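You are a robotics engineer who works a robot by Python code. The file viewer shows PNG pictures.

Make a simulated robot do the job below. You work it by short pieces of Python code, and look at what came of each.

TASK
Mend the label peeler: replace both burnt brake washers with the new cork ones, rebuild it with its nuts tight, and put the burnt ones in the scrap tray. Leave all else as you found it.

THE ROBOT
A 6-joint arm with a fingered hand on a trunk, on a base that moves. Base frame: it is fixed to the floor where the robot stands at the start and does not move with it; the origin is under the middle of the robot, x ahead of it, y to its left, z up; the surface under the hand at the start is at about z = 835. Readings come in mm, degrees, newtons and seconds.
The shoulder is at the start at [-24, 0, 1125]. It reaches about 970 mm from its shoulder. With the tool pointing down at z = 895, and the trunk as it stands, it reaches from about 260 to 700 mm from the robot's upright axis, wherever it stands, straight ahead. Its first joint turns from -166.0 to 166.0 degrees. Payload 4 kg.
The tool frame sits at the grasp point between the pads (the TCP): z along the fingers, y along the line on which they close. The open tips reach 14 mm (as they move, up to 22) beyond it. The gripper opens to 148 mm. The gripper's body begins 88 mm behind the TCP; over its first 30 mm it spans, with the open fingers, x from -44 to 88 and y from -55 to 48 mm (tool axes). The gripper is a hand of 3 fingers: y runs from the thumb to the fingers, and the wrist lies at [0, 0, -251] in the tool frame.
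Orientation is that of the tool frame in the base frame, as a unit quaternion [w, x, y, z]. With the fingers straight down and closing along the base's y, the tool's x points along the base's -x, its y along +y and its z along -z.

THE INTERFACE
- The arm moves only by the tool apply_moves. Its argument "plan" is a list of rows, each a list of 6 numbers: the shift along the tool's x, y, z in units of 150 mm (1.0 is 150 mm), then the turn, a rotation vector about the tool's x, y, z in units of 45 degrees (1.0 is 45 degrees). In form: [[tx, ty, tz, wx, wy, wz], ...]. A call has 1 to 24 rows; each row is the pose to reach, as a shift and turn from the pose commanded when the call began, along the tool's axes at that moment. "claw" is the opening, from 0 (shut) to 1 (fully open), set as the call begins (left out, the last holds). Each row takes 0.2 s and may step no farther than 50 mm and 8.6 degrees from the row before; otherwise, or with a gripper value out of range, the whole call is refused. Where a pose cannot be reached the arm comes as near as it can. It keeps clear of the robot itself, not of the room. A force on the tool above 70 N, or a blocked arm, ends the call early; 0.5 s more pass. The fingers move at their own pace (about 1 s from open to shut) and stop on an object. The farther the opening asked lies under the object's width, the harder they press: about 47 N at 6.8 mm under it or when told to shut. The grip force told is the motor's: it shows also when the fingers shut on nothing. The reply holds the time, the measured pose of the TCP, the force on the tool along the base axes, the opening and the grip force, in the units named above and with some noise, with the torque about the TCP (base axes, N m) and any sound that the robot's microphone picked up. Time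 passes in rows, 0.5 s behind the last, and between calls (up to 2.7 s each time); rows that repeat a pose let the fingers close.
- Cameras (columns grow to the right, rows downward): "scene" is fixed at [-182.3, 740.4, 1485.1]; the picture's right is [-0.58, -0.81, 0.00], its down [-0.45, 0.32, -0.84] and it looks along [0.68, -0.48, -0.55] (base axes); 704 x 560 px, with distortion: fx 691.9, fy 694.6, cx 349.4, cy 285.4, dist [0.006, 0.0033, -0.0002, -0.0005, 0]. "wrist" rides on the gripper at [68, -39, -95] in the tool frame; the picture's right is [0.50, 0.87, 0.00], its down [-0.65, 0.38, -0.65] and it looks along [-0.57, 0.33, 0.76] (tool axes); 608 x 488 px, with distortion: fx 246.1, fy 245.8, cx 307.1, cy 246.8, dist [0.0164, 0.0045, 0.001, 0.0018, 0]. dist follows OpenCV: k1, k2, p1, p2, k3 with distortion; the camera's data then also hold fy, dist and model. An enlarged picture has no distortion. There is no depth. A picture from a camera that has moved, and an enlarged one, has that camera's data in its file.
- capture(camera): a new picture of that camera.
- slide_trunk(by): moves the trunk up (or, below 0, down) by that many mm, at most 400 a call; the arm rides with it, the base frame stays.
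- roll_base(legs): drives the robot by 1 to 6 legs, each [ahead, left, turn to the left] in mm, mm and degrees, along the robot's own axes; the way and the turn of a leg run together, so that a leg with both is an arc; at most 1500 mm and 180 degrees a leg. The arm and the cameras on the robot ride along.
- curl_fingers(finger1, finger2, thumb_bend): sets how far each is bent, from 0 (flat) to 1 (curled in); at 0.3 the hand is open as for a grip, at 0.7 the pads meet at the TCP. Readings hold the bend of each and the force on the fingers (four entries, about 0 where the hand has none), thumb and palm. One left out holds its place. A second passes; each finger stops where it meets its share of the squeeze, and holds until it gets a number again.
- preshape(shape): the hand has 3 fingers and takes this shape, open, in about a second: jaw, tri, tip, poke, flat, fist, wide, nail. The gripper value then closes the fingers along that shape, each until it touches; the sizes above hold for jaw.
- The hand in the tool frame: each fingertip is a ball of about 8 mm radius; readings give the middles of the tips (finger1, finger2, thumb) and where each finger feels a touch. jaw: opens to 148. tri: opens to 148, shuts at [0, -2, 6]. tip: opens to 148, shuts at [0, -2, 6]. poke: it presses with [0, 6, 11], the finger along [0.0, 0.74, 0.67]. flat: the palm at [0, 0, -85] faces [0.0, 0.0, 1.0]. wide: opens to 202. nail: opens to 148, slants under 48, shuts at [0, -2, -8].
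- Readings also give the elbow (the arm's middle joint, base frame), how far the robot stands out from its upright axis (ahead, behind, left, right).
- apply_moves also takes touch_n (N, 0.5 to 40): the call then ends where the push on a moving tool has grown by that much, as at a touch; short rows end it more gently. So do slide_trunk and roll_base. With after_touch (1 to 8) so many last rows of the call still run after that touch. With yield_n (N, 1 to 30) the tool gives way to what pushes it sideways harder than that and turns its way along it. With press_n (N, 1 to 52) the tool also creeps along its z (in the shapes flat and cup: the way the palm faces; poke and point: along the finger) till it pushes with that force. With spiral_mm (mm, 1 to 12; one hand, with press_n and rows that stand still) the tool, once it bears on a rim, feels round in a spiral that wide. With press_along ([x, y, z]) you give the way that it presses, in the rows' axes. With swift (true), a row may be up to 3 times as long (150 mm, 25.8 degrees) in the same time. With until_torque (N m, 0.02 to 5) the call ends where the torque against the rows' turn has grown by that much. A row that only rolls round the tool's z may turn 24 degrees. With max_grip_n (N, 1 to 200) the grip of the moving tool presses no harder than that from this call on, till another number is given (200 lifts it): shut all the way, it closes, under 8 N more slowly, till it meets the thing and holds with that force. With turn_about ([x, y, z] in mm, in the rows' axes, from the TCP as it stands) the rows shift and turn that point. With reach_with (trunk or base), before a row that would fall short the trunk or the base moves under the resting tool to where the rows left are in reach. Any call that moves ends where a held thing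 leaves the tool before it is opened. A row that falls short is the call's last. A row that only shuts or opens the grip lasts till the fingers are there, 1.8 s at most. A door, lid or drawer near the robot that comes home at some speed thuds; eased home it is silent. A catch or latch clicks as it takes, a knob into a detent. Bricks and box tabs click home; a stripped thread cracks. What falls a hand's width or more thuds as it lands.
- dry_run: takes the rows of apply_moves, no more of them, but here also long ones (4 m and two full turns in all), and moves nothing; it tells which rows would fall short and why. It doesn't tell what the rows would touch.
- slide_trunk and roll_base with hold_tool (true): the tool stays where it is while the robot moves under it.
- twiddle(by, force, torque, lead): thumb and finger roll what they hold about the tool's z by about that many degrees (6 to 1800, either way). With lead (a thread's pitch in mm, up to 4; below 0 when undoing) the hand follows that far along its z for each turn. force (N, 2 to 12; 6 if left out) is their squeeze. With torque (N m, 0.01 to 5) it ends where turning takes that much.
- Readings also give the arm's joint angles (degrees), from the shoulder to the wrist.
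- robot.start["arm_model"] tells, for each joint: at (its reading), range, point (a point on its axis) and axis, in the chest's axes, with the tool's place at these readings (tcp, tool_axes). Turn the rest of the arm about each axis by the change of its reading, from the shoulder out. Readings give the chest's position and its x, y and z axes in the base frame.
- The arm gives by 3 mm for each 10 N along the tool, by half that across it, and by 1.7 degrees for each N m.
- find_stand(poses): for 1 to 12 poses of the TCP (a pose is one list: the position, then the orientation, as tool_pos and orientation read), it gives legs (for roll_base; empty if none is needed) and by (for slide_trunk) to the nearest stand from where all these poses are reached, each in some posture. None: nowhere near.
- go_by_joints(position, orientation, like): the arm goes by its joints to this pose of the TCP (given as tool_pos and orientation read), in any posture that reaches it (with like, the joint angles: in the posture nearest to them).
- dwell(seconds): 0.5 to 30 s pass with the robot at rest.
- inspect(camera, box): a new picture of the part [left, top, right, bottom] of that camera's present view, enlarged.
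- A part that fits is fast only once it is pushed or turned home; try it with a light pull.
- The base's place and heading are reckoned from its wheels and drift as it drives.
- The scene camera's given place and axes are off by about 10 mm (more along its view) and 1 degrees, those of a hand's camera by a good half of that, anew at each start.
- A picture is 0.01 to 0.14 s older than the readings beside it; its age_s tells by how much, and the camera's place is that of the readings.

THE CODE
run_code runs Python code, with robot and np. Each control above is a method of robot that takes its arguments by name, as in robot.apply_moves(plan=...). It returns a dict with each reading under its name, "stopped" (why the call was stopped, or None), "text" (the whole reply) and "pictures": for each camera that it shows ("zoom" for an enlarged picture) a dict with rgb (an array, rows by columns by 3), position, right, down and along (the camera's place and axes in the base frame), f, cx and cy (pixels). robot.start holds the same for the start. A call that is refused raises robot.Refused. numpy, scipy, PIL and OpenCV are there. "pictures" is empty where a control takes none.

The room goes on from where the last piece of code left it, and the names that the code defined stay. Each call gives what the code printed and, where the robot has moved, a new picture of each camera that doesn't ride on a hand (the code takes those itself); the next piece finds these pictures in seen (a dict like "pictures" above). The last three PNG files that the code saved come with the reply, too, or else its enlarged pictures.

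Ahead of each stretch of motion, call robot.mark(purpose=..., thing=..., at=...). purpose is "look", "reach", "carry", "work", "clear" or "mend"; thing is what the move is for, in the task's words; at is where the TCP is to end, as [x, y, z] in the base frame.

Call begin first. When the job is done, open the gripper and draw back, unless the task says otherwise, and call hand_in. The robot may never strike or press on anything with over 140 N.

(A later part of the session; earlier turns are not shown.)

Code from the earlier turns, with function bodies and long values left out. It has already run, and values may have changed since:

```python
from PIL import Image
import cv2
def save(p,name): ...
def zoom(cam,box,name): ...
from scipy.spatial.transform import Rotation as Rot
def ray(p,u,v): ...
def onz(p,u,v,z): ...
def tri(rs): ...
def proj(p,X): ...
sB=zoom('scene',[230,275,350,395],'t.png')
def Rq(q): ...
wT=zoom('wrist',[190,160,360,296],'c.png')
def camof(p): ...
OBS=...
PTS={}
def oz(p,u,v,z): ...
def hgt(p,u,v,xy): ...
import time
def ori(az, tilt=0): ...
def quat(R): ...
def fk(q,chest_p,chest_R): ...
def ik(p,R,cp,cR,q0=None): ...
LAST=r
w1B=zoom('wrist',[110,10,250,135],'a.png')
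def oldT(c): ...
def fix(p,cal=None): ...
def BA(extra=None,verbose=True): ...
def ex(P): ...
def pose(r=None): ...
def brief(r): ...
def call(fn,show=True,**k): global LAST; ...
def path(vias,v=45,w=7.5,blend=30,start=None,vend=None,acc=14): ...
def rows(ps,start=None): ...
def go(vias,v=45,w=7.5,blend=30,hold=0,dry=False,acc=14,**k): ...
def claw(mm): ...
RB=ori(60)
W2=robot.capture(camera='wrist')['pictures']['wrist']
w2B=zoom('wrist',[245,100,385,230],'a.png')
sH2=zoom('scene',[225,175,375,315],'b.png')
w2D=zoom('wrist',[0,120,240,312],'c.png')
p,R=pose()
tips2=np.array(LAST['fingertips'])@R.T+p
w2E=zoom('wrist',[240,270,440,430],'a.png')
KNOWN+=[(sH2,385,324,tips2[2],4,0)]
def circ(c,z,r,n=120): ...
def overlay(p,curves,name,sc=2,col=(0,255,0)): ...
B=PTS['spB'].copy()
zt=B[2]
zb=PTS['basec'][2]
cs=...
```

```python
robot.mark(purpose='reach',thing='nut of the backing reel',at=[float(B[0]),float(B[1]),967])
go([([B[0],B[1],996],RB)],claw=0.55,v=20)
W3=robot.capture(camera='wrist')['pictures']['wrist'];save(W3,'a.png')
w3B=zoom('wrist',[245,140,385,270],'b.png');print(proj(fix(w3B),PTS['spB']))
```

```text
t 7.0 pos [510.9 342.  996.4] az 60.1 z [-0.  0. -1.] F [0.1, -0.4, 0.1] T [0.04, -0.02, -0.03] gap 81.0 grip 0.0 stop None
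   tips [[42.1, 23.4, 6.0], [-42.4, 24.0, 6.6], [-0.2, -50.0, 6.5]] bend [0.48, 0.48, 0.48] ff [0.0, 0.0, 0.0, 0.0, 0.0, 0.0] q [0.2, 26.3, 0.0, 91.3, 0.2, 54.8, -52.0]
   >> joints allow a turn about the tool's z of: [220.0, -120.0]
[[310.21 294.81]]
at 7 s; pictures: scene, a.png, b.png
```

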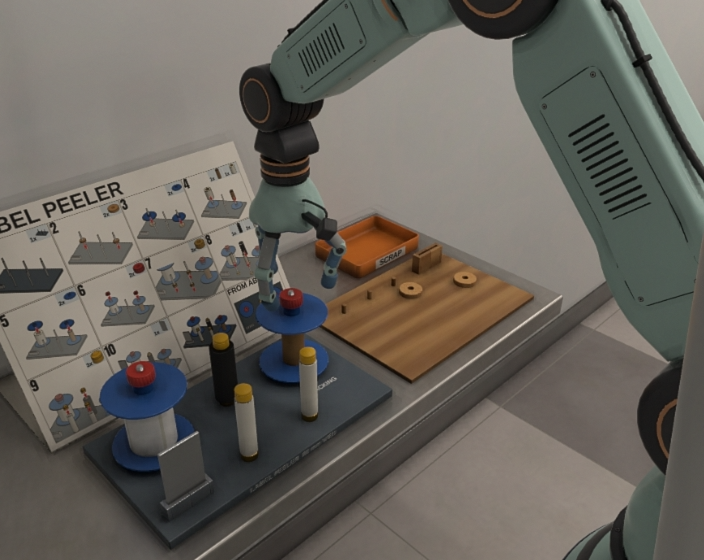

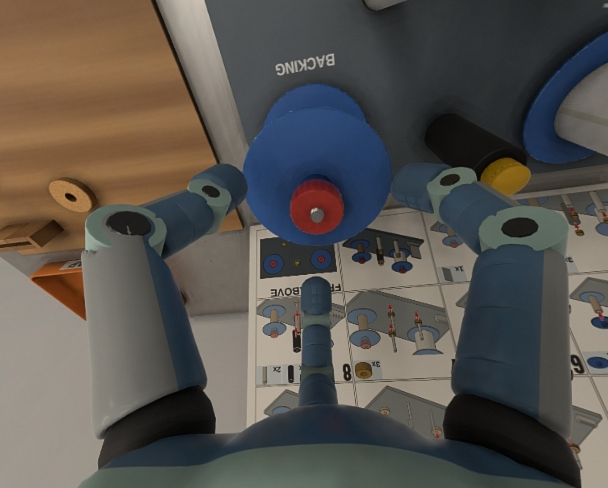

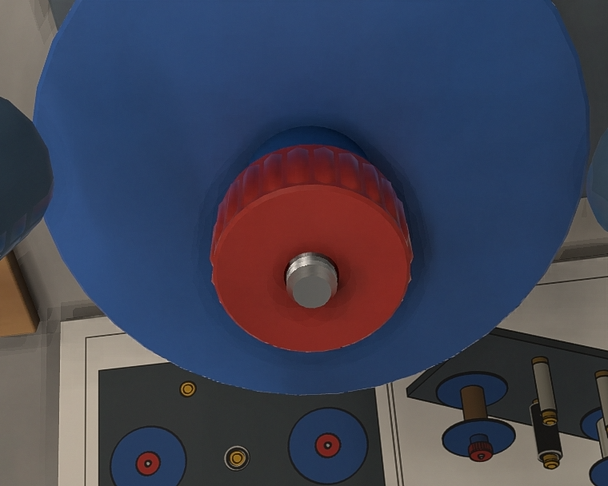

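```python
OBS['spB'].append((w3B,312,290))
BA(ex,['spB','spA','basec'])
B=PTS['spB'].copy()
go([([B[0],B[1],970],RB)],v=15)
robot.mark(purpose='work',thing='nut of the backing reel',at=[float(B[0]),float(B[1]),972.5])
r=call('twiddle',by=-720,lead=-1.25,force=8)
W4=robot.capture(camera='wrist')['pictures']['wrist'];save(W4,'a.png')
s4=zoom('scene',[235,240,355,336],'b.png')
```

```text
spB [511.09 341.83 975.57] sd [0.9  0.7  1.09] [[0.1, 0.6], [0.2, 0.8], [-0.0, -0.2], [0.1, -0.1], [-0.1, 0.4]]
basec [387.47 258.06 848.55] sd [0.77 1.   1.43] [[0.2, 0.1], [-0.0, 0.2]]
spA [476.61 569.06 975.59] sd [1.02 0.74 1.1 ] [[0.1, 0.1], [-0.0, 0.1]]
known [[-1.0, -0.8], [1.4, -0.4], [-1.4, -0.6], [-0.0, -1.1], [0.1, 0.3], [2.2, 0.2], [-0.9, -0.2], [-0.6, -1.2]]
{'scene': array([  0.86,   0.8 ,  -0.17, -11.14,  -4.92,   4.57]), 'wrist': array([ 0.37, -0.71, -0.39, -4.47,  1.78, -4.61]), 'old': array([ 1.4 ,  5.33, -0.19])} [0.14 0.17 0.16 2.63 2.22 2.58 0.16 0.18 0.13 0.83 0.87 0.79 1.24 1.59 0.12] 24.10949426908769
t 7.9 pos [511.5 341.7 969. ] az 60.1 z [ 0.01 -0.   -1.  ] F [-0.8, -0.3, 0.3] T [-0.03, 0.0, 0.01] gap 81.0 grip 0.1 stop None
   tips [[42.1, 23.4, 6.0], [-42.4, 24.0, 6.6], [-0.2, -50.0, 6.5]] bend [0.48, 0.48, 0.48] ff [0.1, 0.0, 0.0, 0.0, 0.0, 0.1] q [0.0, 28.2, 0.0, 92.9, -0.3, 51.1, -51.5]
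   >> joints allow a turn about the tool's z of: [220.0, -120.0]
t 41.6 pos [506.7 312.2 983.7] az 178.7 z [ 0.02 -0.02 -1.  ] F [-0.5, 1.0, 0.8] T [0.03, 0.01, 0.0] gap 8.3 grip 8.1 stop the grip shut on nothing
   tips [[3.8, 5.9, 6.2], [-24.8, 16.1, 4.3], [-0.3, -3.6, 5.8]] bend [0.71, 0.59, 0.7] ff [0.0, 1.3, 0.0, 0.1, 0.0, 0.0] q [2.7, 25.7, 0.0, 94.8, -1.0, 50.7, -172.4]
   >> mean force: [-1.62, 0.38, 0.41]
   >> touch: [-, [-25.4, 10.7, 9.4], -]
   >> fingers rolled: -230.0
   >> strokes: 3
   >> stopped: the grip shut on nothing
at 42 s; pictures: scene, a.png, b.png
```

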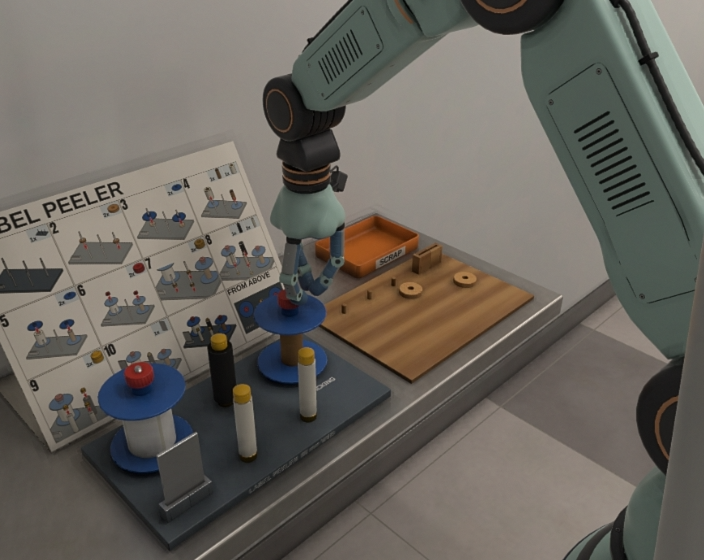

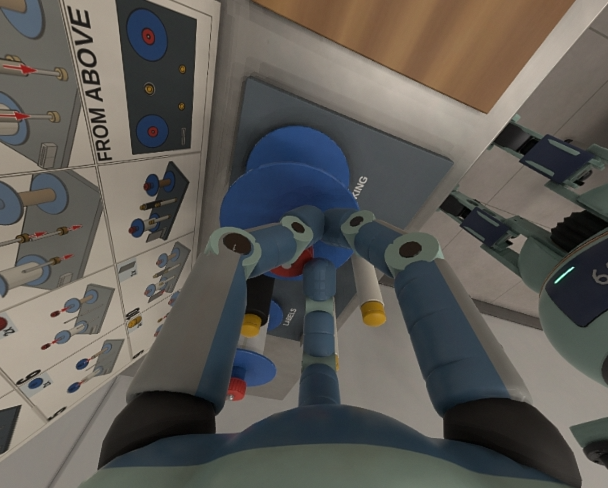

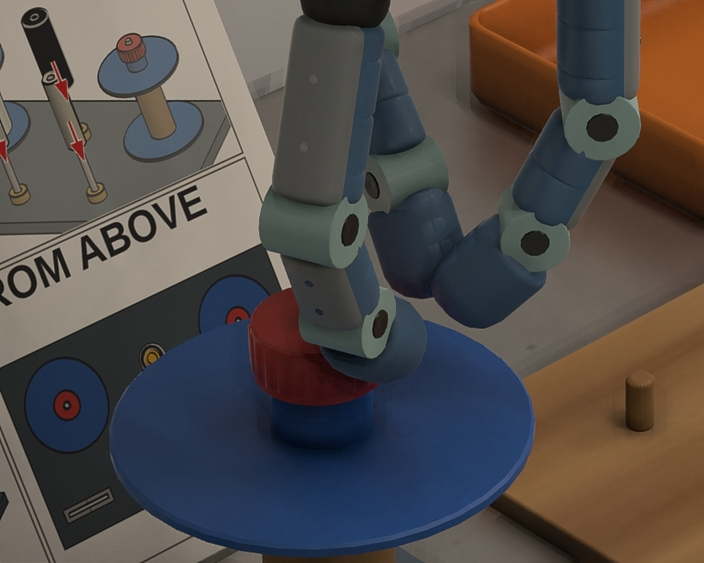

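```python
print(LAST['text'])
sA2=zoom('scene',[80,350,220,490],'a.png')
sP2=zoom('scene',[70,370,310,560],'b.png')
sC2=zoom('scene',[345,325,445,405],'c.png')
```

```text
clock: 41.6
tool_pos: [506.7, 312.2, 983.7]
orientation: [0.002, -0.699, 0.715, -0.014]
contact_force: [-0.5, 1.0, 0.8]
mean force: [-1.62, 0.38, 0.41]
torque: [0.03, 0.01, 0.0]
finger_gap: 8.3
finger_force: 8.1
shape: tip
bend: [0.71, 0.59, 0.7]
finger forces: [0.0, 1.3, 0.0, 0.1, 0.0, 0.0]
fingertips: [[3.8, 5.9, 6.2], [-24.8, 16.1, 4.3], [-0.3, -3.6, 5.8]]
touch: [-, [-25.4, 10.7, 9.4], -]
joint angles: [2.7, 25.7, 0.0, 94.8, -1.0, 50.7, -172.4]
elbow: [206.9, 288.8, 1419.4]
trunk travel left (down, up): [-275.0, 42.0]
robot x, y, heading: [-1.7, 267.1, 8.3]
stands out: [563.0, 278.0, 331.0, 260.0]
chest position: [-56.9, 258.8, 1130.5]
chest axes: [[0.9806, 0.145, -0.1321], [-0.1463, 0.9892, 0.0], [0.1306, 0.0194, 0.9912]]
fingers rolled: -230.0
strokes: 3
stopped: the grip shut on nothing
at 42 s; pictures: a.png, b.png, c.png
```

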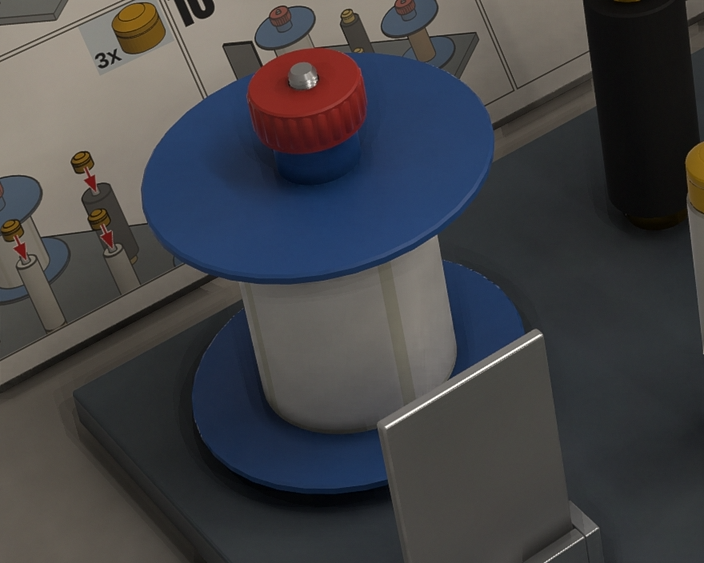

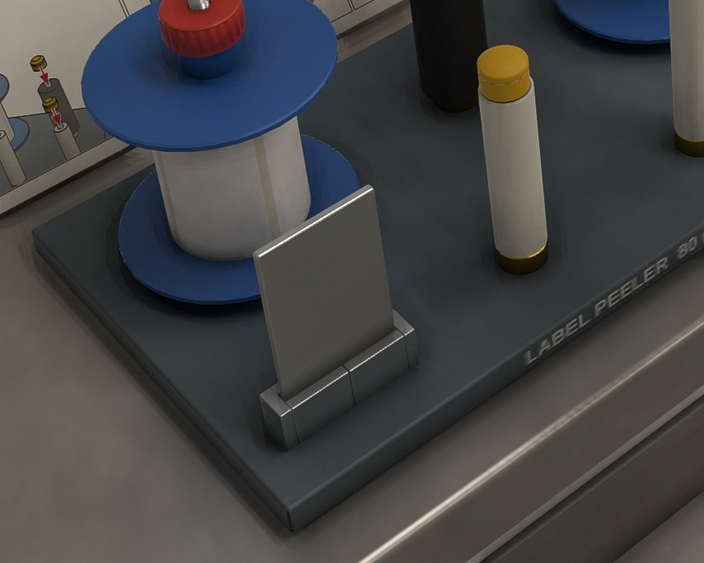

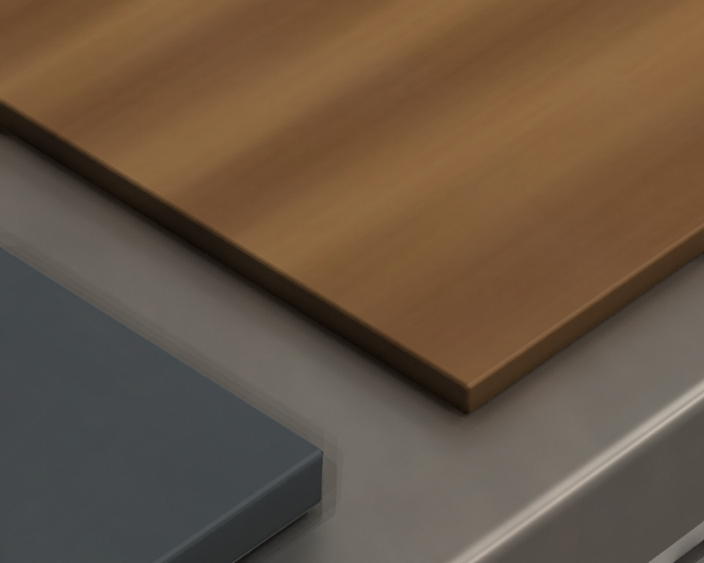

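```python
p,R=pose()
robot.mark(purpose='mend',thing='nut of the backing reel',at=[511,344,1008])
go([(p+[0,0,18],None,8),([511,344,1008],ori(179))],v=20)
call('preshape',shape='jaw')
W5=robot.capture(camera='wrist')['pictures']['wrist'];save(W5,'a.png')
w5B=zoom('wrist',[245,130,385,260],'b.png')
s5=zoom('scene',[230,275,350,395],'c.png')
```

```text
t 43.3 pos [ 511.8  344.8 1006.8] az 179.2 z [-0. -0. -1.] F [-0.2, -0.8, -0.4] T [0.0, 0.02, 0.01] gap 0.0 grip 17.1 stop None
   tips [[2.4, 4.6, 6.9], [-10.0, 4.3, 7.1], [-0.1, -6.6, 8.0]] bend [0.71, 0.68, 0.7] ff [0.0, 0.0, 0.1, 0.0, 0.0, 0.0] q [-0.2, 25.7, 0.0, 90.3, -0.1, 56.5, -170.5]
   >> joints allow a turn about the tool's z of: [340.0, 0.0]
t 44.3 pos [ 511.7  344.6 1006.6] az 179.2 z [-0.  0. -1.] F [1.1, -0.7, 0.5] T [0.01, 0.01, 0.0] gap 140.4 grip 0.1 stop None
   tips [[64.3, 36.7, 9.1], [-65.7, 37.2, 8.7], [-0.3, -76.7, 8.5]] bend [0.34, 0.34, 0.32] ff [0.0, 0.0, 0.0, 0.1, 0.1, 0.0] q [-0.2, 25.7, 0.0, 90.3, -0.1, 56.4, -170.6]
at 45 s; pictures: scene, a.png, b.png, c.png
```

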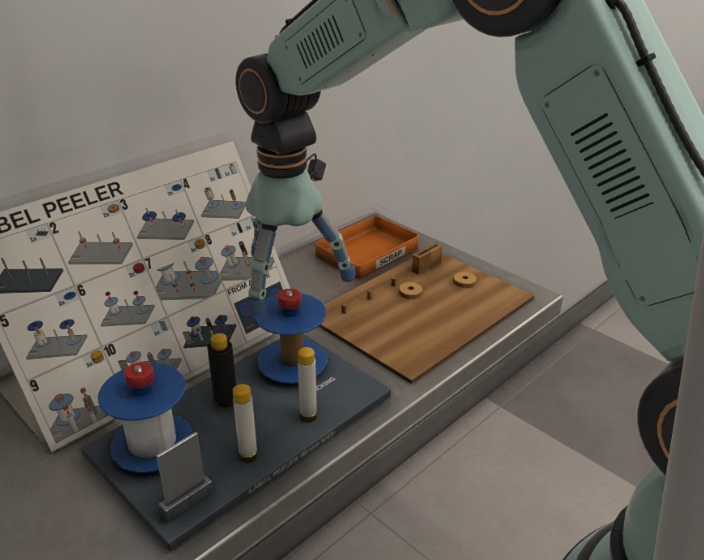

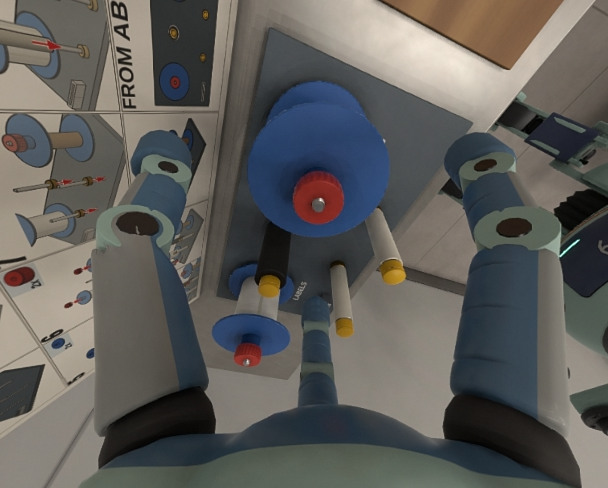

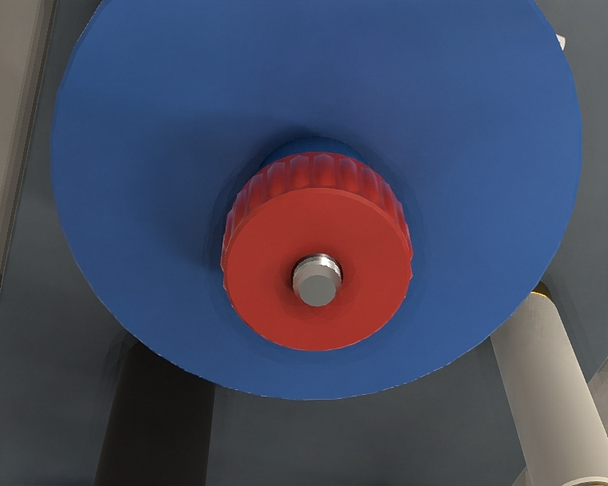

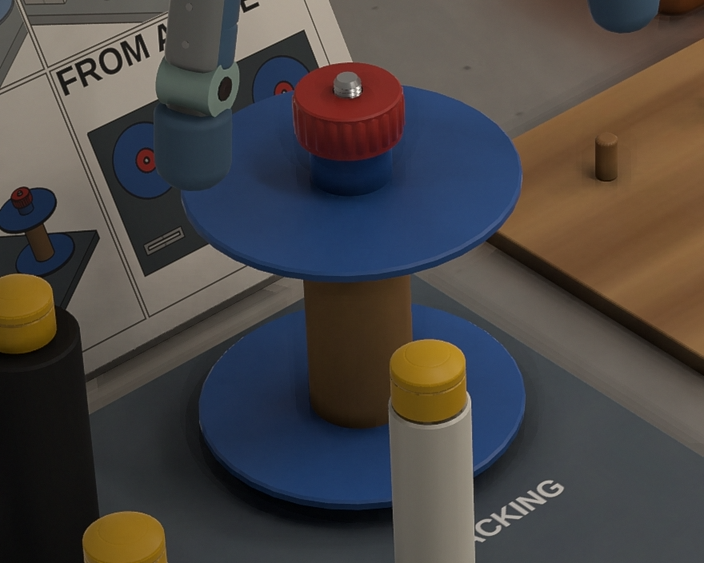

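```python
w5A=zoom('wrist',[200,300,300,380],'a.png')
w5C=zoom('wrist',[420,30,560,142],'b.png')
w5D=zoom('wrist',[70,0,290,176],'c.png')
```

```text
at 45 s; pictures: a.png, b.png, c.png
```

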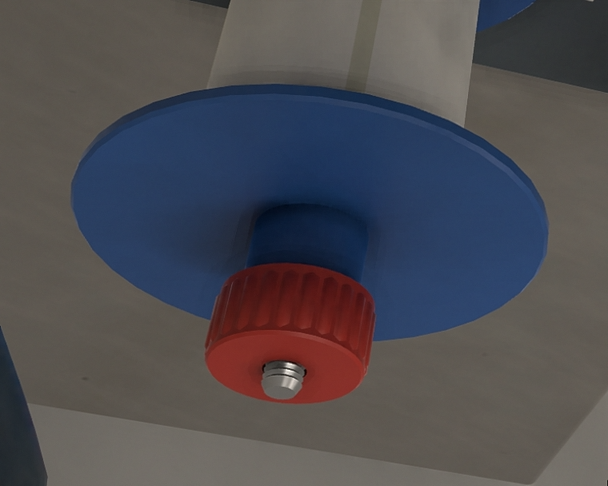

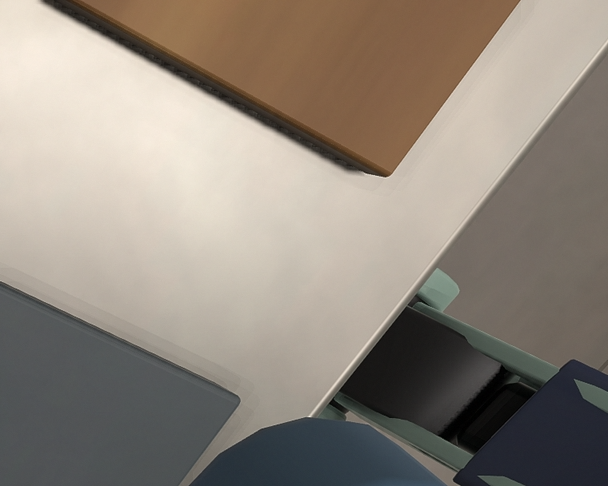

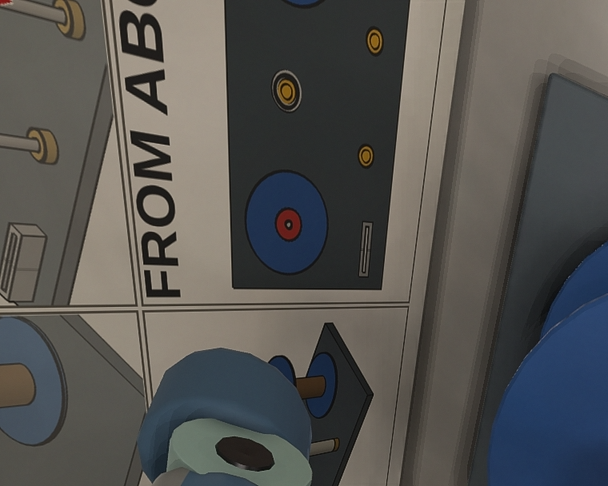

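```python
OBS['spB2']=[(w5B,317,291),(s5,347,78)]
OBS['spA2']=[(w5A,282,393,2),(sA2,303,70)]
OBS['boardc'].append((w5C,389,176,2))
OBS['basec2']=[(w5C,240,398,2),(sC2,322,452)]
OBS['sh6']=[(w5D,289,224),(sB,146,160),(wT,600,287,2)]
OBS['sh7']=[(w5D,286,91),(sB,214,122),(wT,553,273),(w3B,236,458),(w2B,262,463)]
OBS['sh6']+= [(w3B,327,445)]
def ex(P): return [(P['wash1'][2]-P['wash2'][2])/.3,(P['peg1'][2]-P['peg3'][2])/.3,(P['peg2'][2]-P['peg3'][2])/.3,(P['wash1'][2]-P['boardc'][2]-8)/1,
 (P['spA'][2]-P['spB'][2])/.3,(P['boardc'][2]-P['boardf'][2])/.5,(P['basec'][2]-P['basenl'][2])/.5,(P['spB2'][2]-P['spB'][2])/.1,(P['spA2'][2]-P['spA'][2])/.1,(P['basec'][2]-P['basec2'][2])/.1]
BA(ex,['spB','spA','spB2','spA2','wash1','wash2','boardc','basec','basec2','sh6','sh7'])
```

```text
spB [511.22 342.31 975.73] sd [0.41 0.28 0.72] [[-0.1, 0.2], [0.4, 1.2], [-0.3, -0.2], [0.1, -0.3], [-0.1, 0.3]]
wash1 [571.39  68.82 848.62] sd [0.95 0.89 1.24] [[-0.1, 0.0], [-0.6, 0.1], [0.1, -0.4]]
wash2 [542.41 -31.98 848.63] sd [1.27 1.07 1.26] [[-0.0, 0.1], [-0.1, -0.0]]
boardc [393.36 217.87 839.96] sd [0.5  0.72 1.01] [[-0.3, -0.1], [0.2, -0.3], [-0.0, -0.2]]
basec [387.48 258.51 847.51] sd [0.5  0.69 0.95] [[0.1, 0.2], [-0.1, 0.1]]
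spA [477.   569.8  975.67] sd [0.58 0.46 0.72] [[0.1, -0.1], [0.1, 0.1]]
spB2 [511.48 345.4  975.75] sd [0.42 0.45 0.72] [[0.0, -0.2], [-0.1, 0.5]]
spA2 [476.33 572.3  975.67] sd [0.72 0.65 0.72] [[-0.0, 0.1], [0.0, 0.0]]
basec2 [388.58 260.38 847.5 ] sd [0.56 0.67 0.95] [[0.0, 0.1], [0.0, -0.1]]
sh6 [631.18 351.87 883.29] sd [0.57 0.44 1.17] [[-0.0, 0.0], [0.3, 0.2], [-0.2, -0.6], [0.1, 0.4]]
sh7 [636.31 323.53 883.79] sd [0.63 0.43 1.22] [[0.2, 0.3], [0.1, 0.8], [-0.2, -0.2], [0.6, 0.2], [-8.0, 22.7]]
known [[-0.4, -1.0], [2.1, -0.4], [-1.0, -0.8], [-0.4, -1.4], [0.5, 0.3], [2.8, 0.4], [-0.8, -0.1], [-0.4, -1.4]]
{'scene': array([  0.85,   0.79,  -0.06, -11.11,  -4.59,   2.65]), 'wrist': array([ 0.25, -0.81, -0.33, -3.78,  1.71, -4.38]), 'old': array([ 0.58,  4.74, -0.2 ])} [0.12 0.12 0.14 2.1  1.83 1.93 0.11 0.13 0.1  0.49 0.69 0.56 0.99 1.2  0.1 ] 142.96870544813433
at 45 s; pictures: none, as the robot has not moved
```

```python
OBS['sh7'].pop()
BA(ex,['spB2','spA2','wash1','wash2','boardc','basec2'])
B=PTS['spB2'].copy()
def ease(n,ramp=2):
    w=np.ones(n)
    for i in range(min(ramp,n//2)): w[i]=w[-1-i]=(i+1)/(ramp+1)
    return np.cumsum(w)/w.sum()
def rollrows(ang,dz=0,step=23.5,ramp=1):
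    n=max(1,int(np.ceil(abs(ang)/step)))
    while np.max(np.diff(np.r_[0,ease(n,ramp)]))*abs(ang)>step: n+=1
    return [[0,0,float(dz*s/150),0,0,float(ang*s/45)] for s in ease(n,ramp)]
p,R=pose()
pl=rollrows(330)
d=R.T@(np.array([B[0],B[1],971.5])-p)/150
for s in [0.2,0.55,0.87,1]: pl.append([float(x) for x in d*s]+[0,0,330/45])
print(len(pl),robot.dry_run(plan=pl)['text'])
robot.mark(purpose='reach',thing='nut of the backing reel',at=[float(B[0]),float(B[1]),971.5])
r=call('apply_moves',plan=pl,claw=claw(66))
W6=robot.capture(camera='wrist')['pictures']['wrist'];save(W6,'a.png')
w6B=zoom('wrist',[245,180,385,310],'b.png');print(proj(fix(w6B),B))
s6=zoom('scene',[215,195,385,335],'c.png')
```

```text
wash1 [571.65  68.66 848.51] sd [0.93 0.89 1.24] [[-0.1, 0.1], [-0.5, 0.1], [0.0, -0.3]]
wash2 [542.89 -32.34 848.53] sd [1.26 1.07 1.26] [[-0.1, 0.1], [-0.1, -0.0]]
boardc [393.43 217.38 839.83] sd [0.5  0.71 1.01] [[-0.3, -0.2], [0.1, -0.3], [-0.0, -0.1]]
spB2 [511.55 345.28 975.64] sd [0.42 0.45 0.72] [[0.0, -0.2], [-0.2, 0.4]]
spA2 [476.07 572.27 975.55] sd [0.72 0.66 0.72] [[-0.0, 0.1], [0.0, -0.0]]
basec2 [388.65 259.92 847.38] sd [0.56 0.66 0.95] [[0.0, 0.2], [0.0, -0.1]]
known [[-0.6, -1.0], [2.1, -0.4], [-1.1, -0.7], [-0.4, -1.3], [0.3, 0.3], [2.8, 0.3], [-0.8, -0.1], [-0.5, -1.4]]
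{'scene': array([  0.83,   0.75,  -0.13, -10.37,  -4.95,   2.3 ]), 'wrist': array([ 0.28, -0.74, -0.38, -3.95,  1.65, -4.63]), 'old': array([ 1.16,  4.42, -0.19])} [0.12 0.12 0.14 2.08 1.83 1.94 0.11 0.13 0.1  0.48 0.69 0.56 0.98 1.2  0.1 ] 29.43088501747799
20 every row is in reach
fingertips at the last pose, as now bent (base frame): [[511.0, 264.0, 965.0], [442.0, 386.0, 966.0], [584.0, 385.0, 966.0]]
t 48.9 pos [512.2 344.9 971.6] az -151.2 z [-0. -0. -1.] F [0.6, 0.8, -0.2] T [-0.02, 0.0, 0.0] gap 65.1 grip 0.1 stop None
   tips [[34.8, 20.1, 6.2], [-34.9, 19.7, 5.8], [-0.8, -41.4, 6.0]] bend [0.52, 0.52, 0.52] ff [0.0, 0.1, 0.1, 0.0, 0.1, 0.1] q [-0.2, 28.4, 0.0, 92.0, 0.0, 52.0, 159.7]
   >> joints allow a turn about the tool's z of: [10.0, -330.0]
[[327.35 233.64]]
at 49 s; pictures: scene, a.png, b.png, c.png
```

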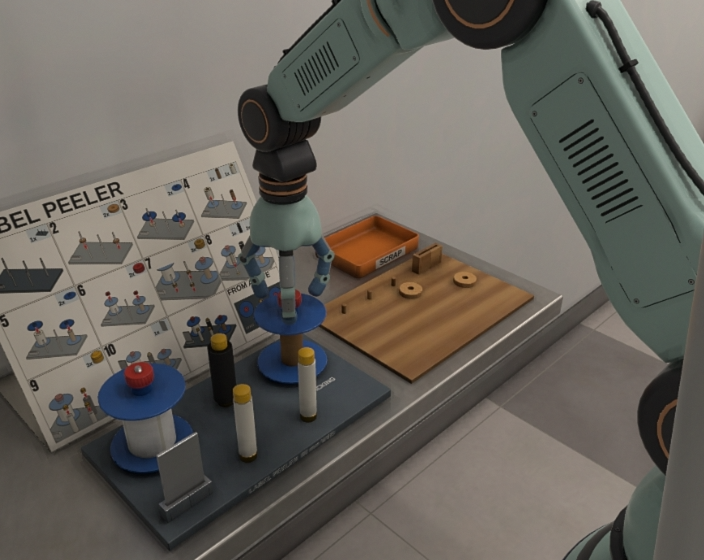

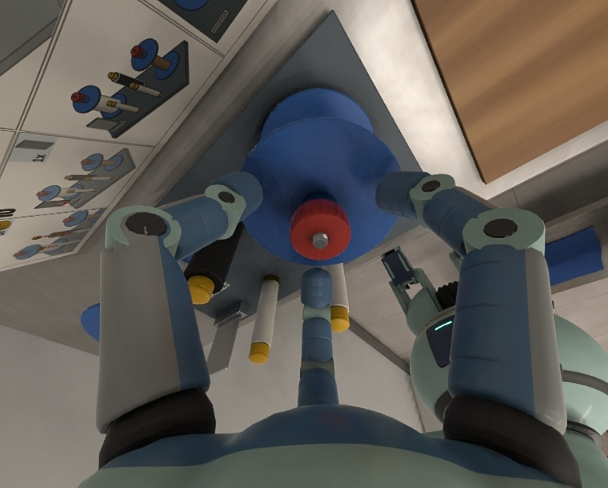

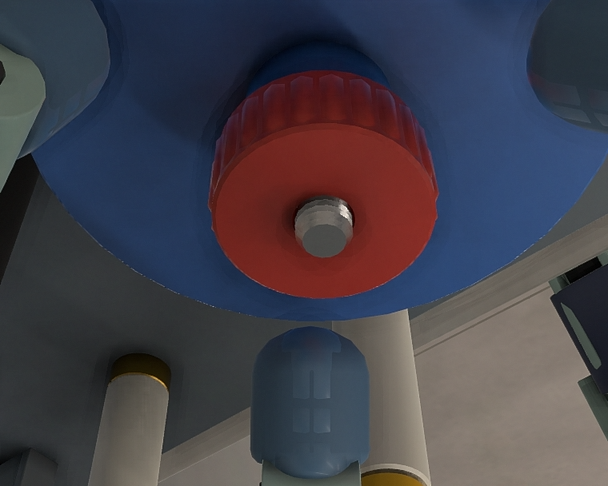

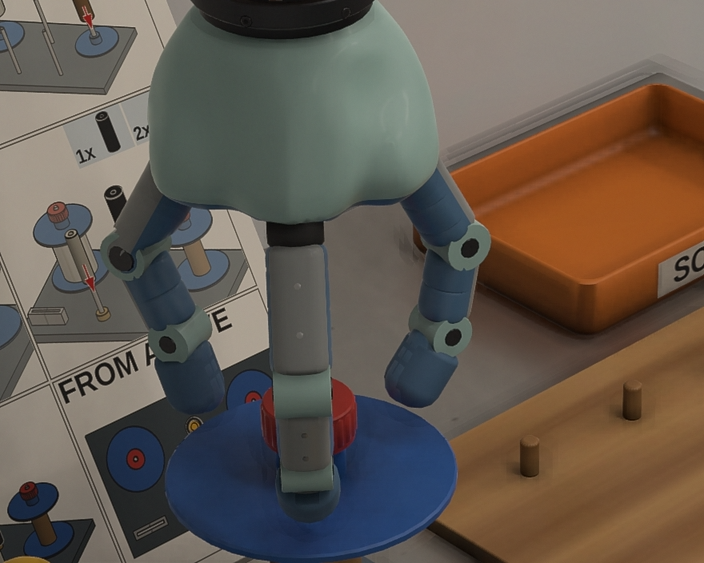

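```python
OBS['spB2'].append((w6B,324,241))
BA(ex,['spB2','spA2'])
B=PTS['spB2'].copy()
robot.mark(purpose='work',thing='nut of the backing reel',at=[float(B[0]),float(B[1]),971.5])
p,R=pose();d=R.T@(np.array([B[0],B[1],971.5])-p)/150
row=[float(x) for x in d]+[0,0,0]
r=call('apply_moves',plan=[row]*5,claw=0,max_grip_n=25)
w7B=zoom('wrist',[245,180,385,310],'b.png')
```

```text
spB2 [511.22 345.53 975.95] sd [0.4  0.38 0.71] [[0.0, 0.3], [-0.2, 0.5], [0.2, -0.5]]
spA2 [476.15 572.17 975.81] sd [0.71 0.65 0.71] [[-0.0, 0.2], [0.1, -0.0]]
known [[-0.5, -1.0], [2.0, -0.4], [-1.1, -0.8], [-0.6, -1.4], [0.4, 0.3], [2.7, 0.4], [-0.8, -0.1], [-0.5, -1.4]]
{'scene': array([  0.86,   0.79,  -0.08, -11.05,  -4.5 ,   2.9 ]), 'wrist': array([ 0.25, -0.81, -0.36, -3.59,  1.57, -4.54]), 'old': array([ 0.81,  4.65, -0.19])} [0.12 0.12 0.14 2.07 1.82 1.91 0.11 0.13 0.1  0.46 0.66 0.56 0.96 1.19 0.1 ] 31.616370424155676
t 50.3 pos [510.2 345.3 972.2] az -151.1 z [-0. -0. -1.] F [-0.4, -1.0, 0.7] T [-0.04, -0.02, -0.01] gap 26.8 grip 1.1 stop None
   tips [[21.1, 12.3, 5.3], [-19.7, 10.7, 6.0], [0.2, -21.1, 5.9]] bend [0.61, 0.62, 0.63] ff [1.3, 0.9, 0.0, 0.0, 0.7, 0.0] q [-0.3, 28.3, 0.0, 92.3, 0.0, 51.9, 159.8]
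   >> mean force: [0.18, -0.21, -0.1]
   >> touch: [[14.7, 8.8, 5.6], [-12.3, 7.2, 5.7], [1.4, -15.0, 6.4]]
   >> joints allow a turn about the tool's z of: [10.0, -330.0]
at 50 s; pictures: scene, b.png
```

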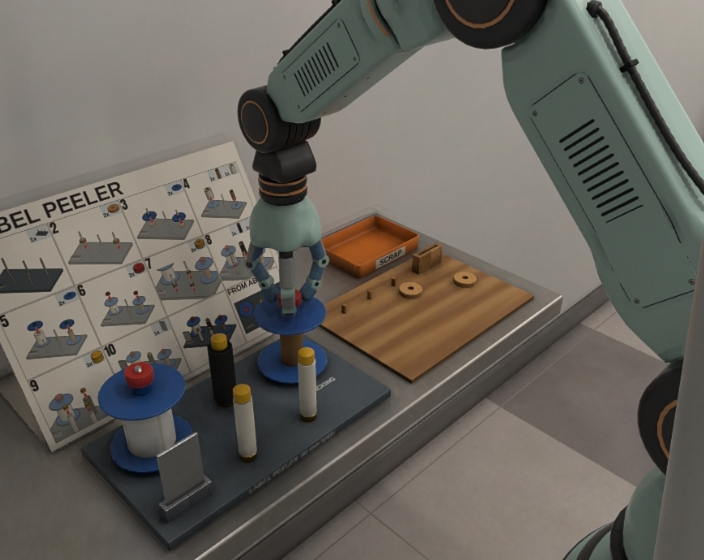

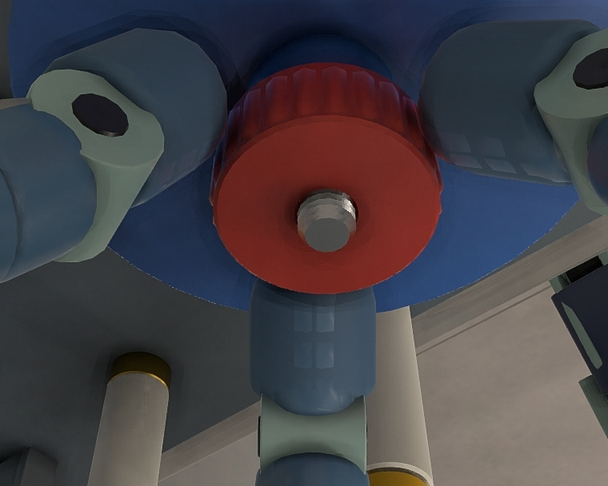

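```python
t0=time.time()
a=[]
for i in range(8):
    q=robot.capture(camera='wrist');pc=q['pictures']['wrist'];a.append(np.r_[pc['position'],pc['along']*1000,pc['right']*1000])
print(np.array(a),time.time()-t0,q['text'],q['taken'])
```

```text
[[ 577.2  306.4 1066.9 -561.1  336.5 -756.3 -514.6 -857.5    0.3]
 [ 577.2  306.4 1066.9 -561.1  336.5 -756.3 -514.6 -857.5    0.3]
 [ 577.2  306.4 1066.9 -561.1  336.5 -756.3 -514.6 -857.5    0.3]
 [ 577.2  306.4 1066.9 -561.1  336.5 -756.3 -514.6 -857.5    0.3]
 [ 577.2  306.4 1066.9 -561.1  336.5 -756.3 -514.6 -857.5    0.3]
 [ 577.2  306.4 1066.9 -561.1  336.5 -756.3 -514.6 -857.5    0.3]
 [ 577.2  306.4 1066.9 -561.1  336.5 -756.3 -514.6 -857.5    0.3]
 [ 577.2  306.4 1066.9 -561.1  336.5 -756.3 -514.6 -857.5    0.3]] 5.15745210647583 taken
at 50 s; pictures: none, as the robot has not moved
```

```python
EST=[np.array([510.9,345.4,971.8]),pose()[1]]
def meas(r=None):
    r=r or LAST;return np.array(r['tool_pos']),Rq(r['orientation'])
def pose(r=None):
    return (EST[0].copy(),EST[1].copy()) if r is None else meas(r)
def call(fn,show=True,**k):
    global LAST
    r=getattr(robot,fn)(**k);LAST=r;pm,Rm=meas(r);p,R=EST
    ok=r['stopped'] is None and not any(x in k for x in ('press_n','yield_n','turn_about')) and fn in('apply_moves','curl_fingers','preshape','dwell')
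    if ok and fn=='apply_moves':
        w=np.array(k['plan'][-1]);p=p+R@w[:3]*150;R=R@Rot.from_rotvec(np.radians(w[3:]*45)).as_matrix()
    F=np.array(r.get('mean force',r['contact_force']));F=F*(np.linalg.norm(F)>2.5)
    pm=pm-Rm@(np.array([.15,.15,.3])*(Rm.T@F))
    e=pm-p;er=Rot.from_matrix(Rm@R.T).as_rotvec()
    if ok and np.linalg.norm(e)<3 and np.linalg.norm(er)<.04: EST[0]=p+.35*e;EST[1]=Rot.from_rotvec(.35*er).as_matrix()@R
    else: EST[0]=pm;EST[1]=Rm
    if show: brief(r);print('   est',EST[0],'innov',e if ok else None)
    return r
def wz(box=None,name=None):
    p=robot.inspect(camera='wrist',box=box)['pictures']['zoom'] if box else robot.capture(camera='wrist')['pictures']['wrist']
    d=EST[0]-meas()[0]
    if np.linalg.norm(d)<1.2: p['position']=np.array(p['position'])+d
    if name: save(p,name)
    return p
r=call('apply_moves',plan=[[0]*6]*2+[[0,0,0,0,0,-a/45] for a in (5,12,22,35,50)])
w8B=wz([245,180,385,310],'b.png')
```

```text
t 52.2 pos [506.7 345.2 969.4] az -101.1 z [-0.01 -0.   -1.  ] F [-7.5, 1.8, 0.4] T [0.01, -0.08, -0.11] gap 26.0 grip 25.6 stop None
   tips [[12.8, 19.7, 4.0], [-14.8, -0.6, 2.7], [0.2, -18.6, 3.7]] bend [0.64, 0.69, 0.63] ff [29.9, 20.5, 0.1, 0.0, 20.0, 0.0] q [-0.5, 28.3, 0.0, 92.6, -0.3, 51.8, 110.2]
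   >> touch: [[10.1, 15.9, 4.2], [-10.7, 0.1, 2.5], [2.0, -13.7, 4.0]]
   >> joints allow a turn about the tool's z of: [60.0, -280.0]
   est [507.82 344.93 969.29] innov [-3.08 -0.47 -2.51]
at 52 s; pictures: scene, b.png
```

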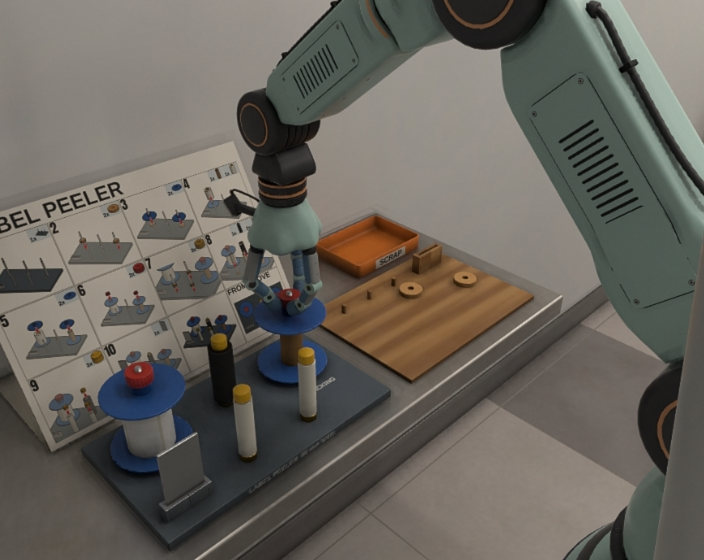

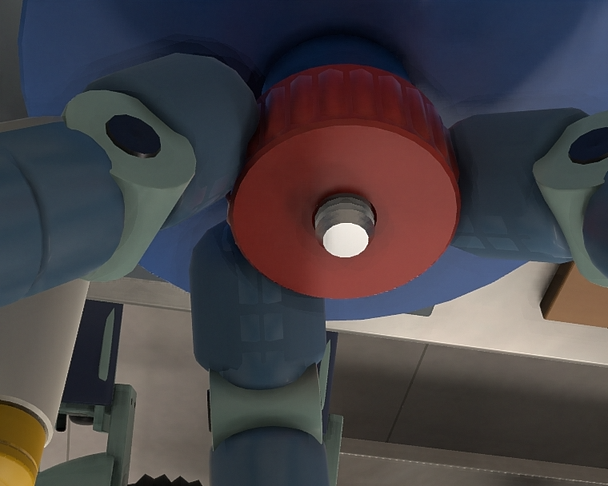

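```python
EST[0]=np.array([510.9,345.4,971.8]);EST[1]=ori(-101.1)
def call(fn,show=True,**k):
    global LAST
    r=getattr(robot,fn)(**k);LAST=r;pm,Rm=meas(r);p,R=EST
    ok=r['stopped'] is None and not any(x in k for x in ('press_n','yield_n','turn_about')) and fn in('apply_moves','curl_fingers','preshape','dwell')
    if ok and fn=='apply_moves':
        w=np.array(k['plan'][-1]);p=p+R@w[:3]*150;R=R@Rot.from_rotvec(np.radians(w[3:]*45)).as_matrix()
    F=np.array(r.get('mean force',r['contact_force']));loaded=np.linalg.norm(F[:2])>1.8 or abs(F[2])>2.5
    e=pm-p;er=Rot.from_matrix(Rm@R.T).as_rotvec()
    if ok and loaded: EST[0]=p;EST[1]=R
    elif ok and np.linalg.norm(e)<4 and np.linalg.norm(er)<.04: EST[0]=p+.3*e;EST[1]=Rot.from_rotvec(.3*er).as_matrix()@R
    else: EST[0]=pm;EST[1]=Rm
    if show: brief(r);print('   est',EST[0],'innov',e if ok else None)
    return r
r=call('apply_moves',plan=[[0]*6]*2+[[0,0,0,0,0,-a/45] for a in (5,15,30,45,60)],claw=0,max_grip_n=10)
w9B=wz([245,180,385,310],'b.png')
```

```text
t 54.1 pos [508.5 341.1 971.9] az -41.1 z [-0.01 -0.   -1.  ] F [-6.0, -13.5, 0.5] T [-0.08, 0.04, -0.06] gap 25.8 grip 10.5 stop None
   tips [[12.5, 18.3, 4.7], [-12.9, 10.1, 4.1], [-0.6, -19.8, 4.9]] bend [0.63, 0.66, 0.63] ff [15.2, 6.8, 0.0, 0.0, 12.0, 0.0] q [0.1, 28.2, 0.0, 92.6, 0.0, 52.1, 49.4]
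   >> touch: [[11.8, 13.3, 5.5], [-7.6, 7.0, 4.5], [2.5, -15.3, 5.7]]
   >> joints allow a turn about the tool's z of: [120.0, -220.0]
   est [510.9 345.4 971.8] innov [-2.4 -4.3  0.1]
at 54 s; pictures: scene, b.png
```

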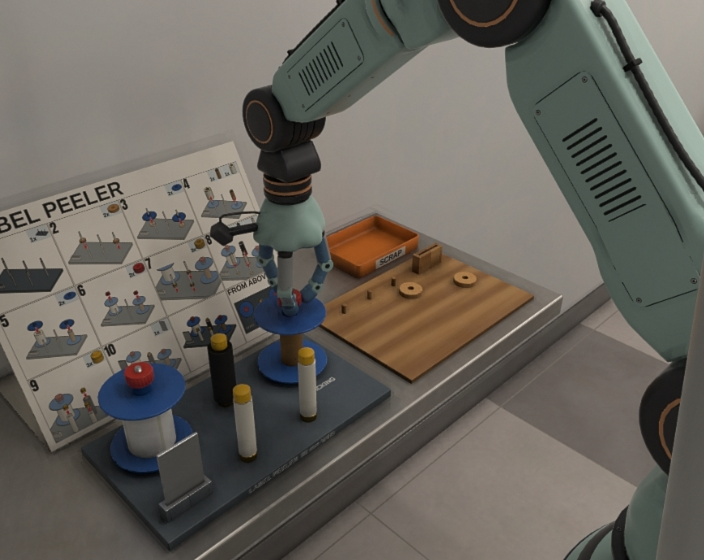

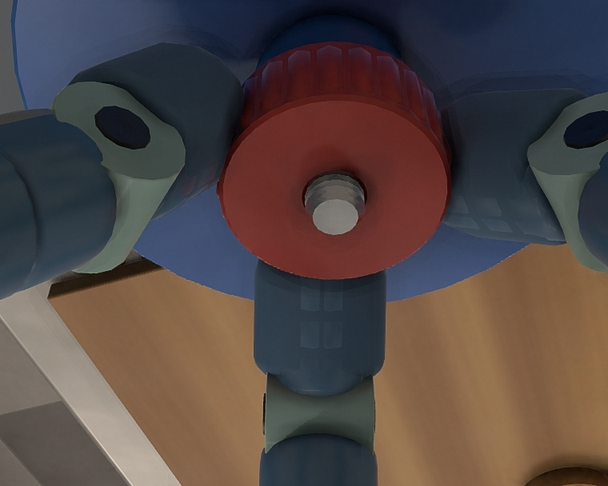

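```python
r=call('apply_moves',plan=[[0]*6]*2+rollrows(112),claw=claw(52))
w10B=wz([245,180,385,310],'b.png');print(proj(fix(w10B),B))
s10=zoom('scene',[230,275,350,395],'c.png')
```

```text
t 58.2 pos [511.4 344.7 972.5] az -153.4 z [-0.  0. -1.] F [-0.5, -0.8, -0.8] T [0.01, 0.05, 0.02] gap 51.4 grip 0.1 stop None
   tips [[28.9, 16.6, 6.1], [-28.1, 16.5, 6.2], [-0.2, -33.7, 5.4]] bend [0.56, 0.56, 0.56] ff [0.0, 0.0, 0.0, 0.0, 0.0, 0.1] q [-0.2, 28.4, 0.0, 92.1, 0.0, 52.1, 162.0]
   >> joints allow a turn about the tool's z of: [10.0, -330.0]
   est [511.05 345.19 972.01] innov [ 0.5 -0.7  0.7]
[[325.8  233.31]]
at 58 s; pictures: scene, b.png, c.png
```

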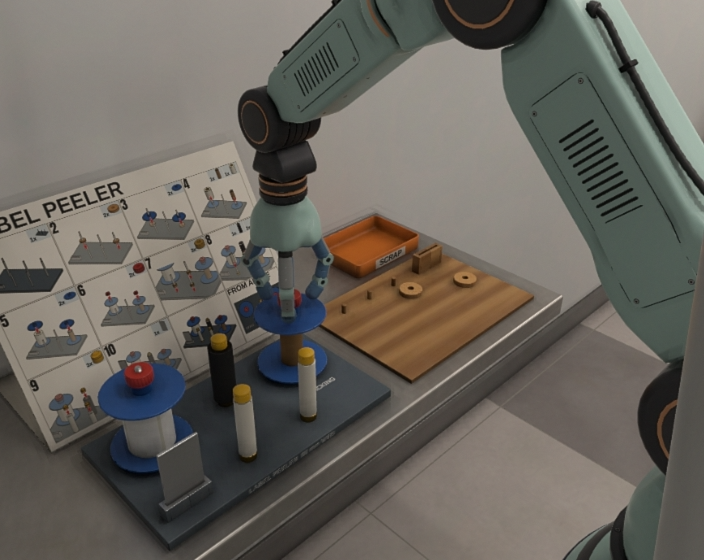

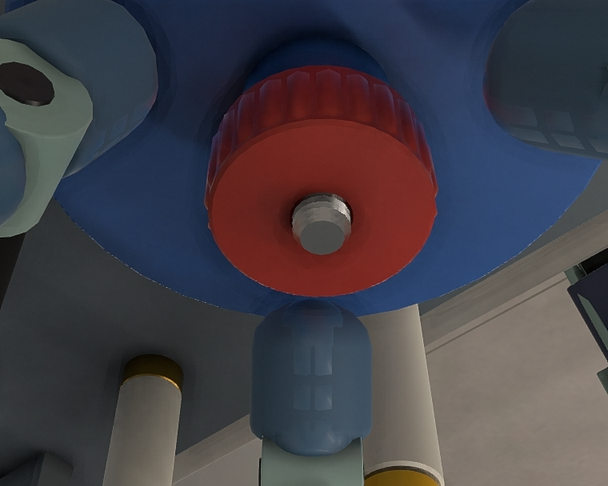

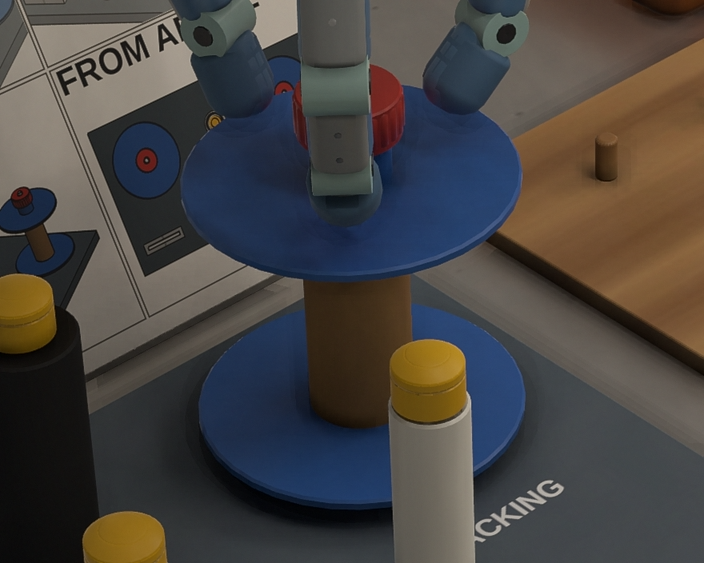

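```python
from scipy.ndimage import map_coordinates
def unwrap(p,uv,zs,ztop=None,rad=15.8,span=55):
    f=fix(p);c=onz(f,uv[0],uv[1],ztop or B[2]);a0=np.degrees(np.arctan2(*(f['position']-c)[[1,0]]))
    az=np.arange(round(a0)-span,round(a0)+span,.25);out=[]
    for z in zs:
        X=np.stack([c[0]+rad*np.cos(np.radians(az)),c[1]+rad*np.sin(np.radians(az)),np.full(len(az),z)],1);q=proj(f,X)
        out.append(map_coordinates(p['rgb'].astype(float).sum(2),[q[:,1],q[:,0]],order=1))
    return az,np.array(out),c
from scipy.ndimage import gaussian_filter1d
import matplotlib
```

```text
Traceback (most recent call last):
  File "code34", line 11, in <module>
    import matplotlib
ModuleNotFoundError: No module named 'matplotlib'
at 58 s; pictures: none, as the robot has not moved
```

```python
L=[('w2',w2B,(300,322)),('w3',w3B,(312,290)),('w5',w5B,(317,291)),('w6',w6B,(324,241)),('w7',w7B,(326,235)),('w8',w8B,(345,240)),('w9',w9B,(336,217)),('w10',w10B,(322,237))]
ims=[]
for n,p,uv in L:
    az,o,c=unwrap(p,uv,np.linspace(972.5,956,66))
    s=o[18:44].mean(0);s=s-gaussian_filter1d(s,30)
    res=[(abs(np.sum(s*np.hanning(len(s))*np.exp(1j*N*np.radians(az)))),N) for N in range(16,40)]
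    N=max(res)[1]
    print(n,c,az[0],N,[round(float(np.degrees(np.angle(np.sum(s*np.hanning(len(s))*np.exp(1j*M*np.radians(az)))))/M),1) for M in (24,26,28,30)])
    ims.append(np.clip((o-o.min())/(np.percentile(o,99)-o.min())*255,0,255))
Image.fromarray(cv2.resize(np.vstack(ims).astype(np.uint8),None,fx=1.5,fy=1.5)).save('a.png')
```

```text
w2 [511.29 342.36 975.95] -233.0 23 [-3.9, -2.4, -0.3, 1.0]
w3 [510.51 342.59 975.95] -232.0 22 [-3.4, -1.2, 0.4, 1.3]
w5 [511.38 345.28 975.95] -112.0 23 [-7.3, 2.0, -2.6, -5.0]
w6 [510.76 346.02 975.95] -82.0 23 [-6.2, 5.7, 3.9, 3.0]
w7 [510.11 344.87 975.95] -82.0 24 [-6.2, 6.2, 4.3, 2.9]
w8 [511.62 345.04 975.95] -31.0 24 [-5.4, -3.0, -0.7, 1.0]
w9 [511.4  344.47 975.95] 28.0 23 [6.4, -2.2, 3.6, -2.3]
w10 [510.94 346.3  975.95] -85.0 23 [7.0, 4.0, 2.4, 1.3]
at 58 s; pictures: a.png
```

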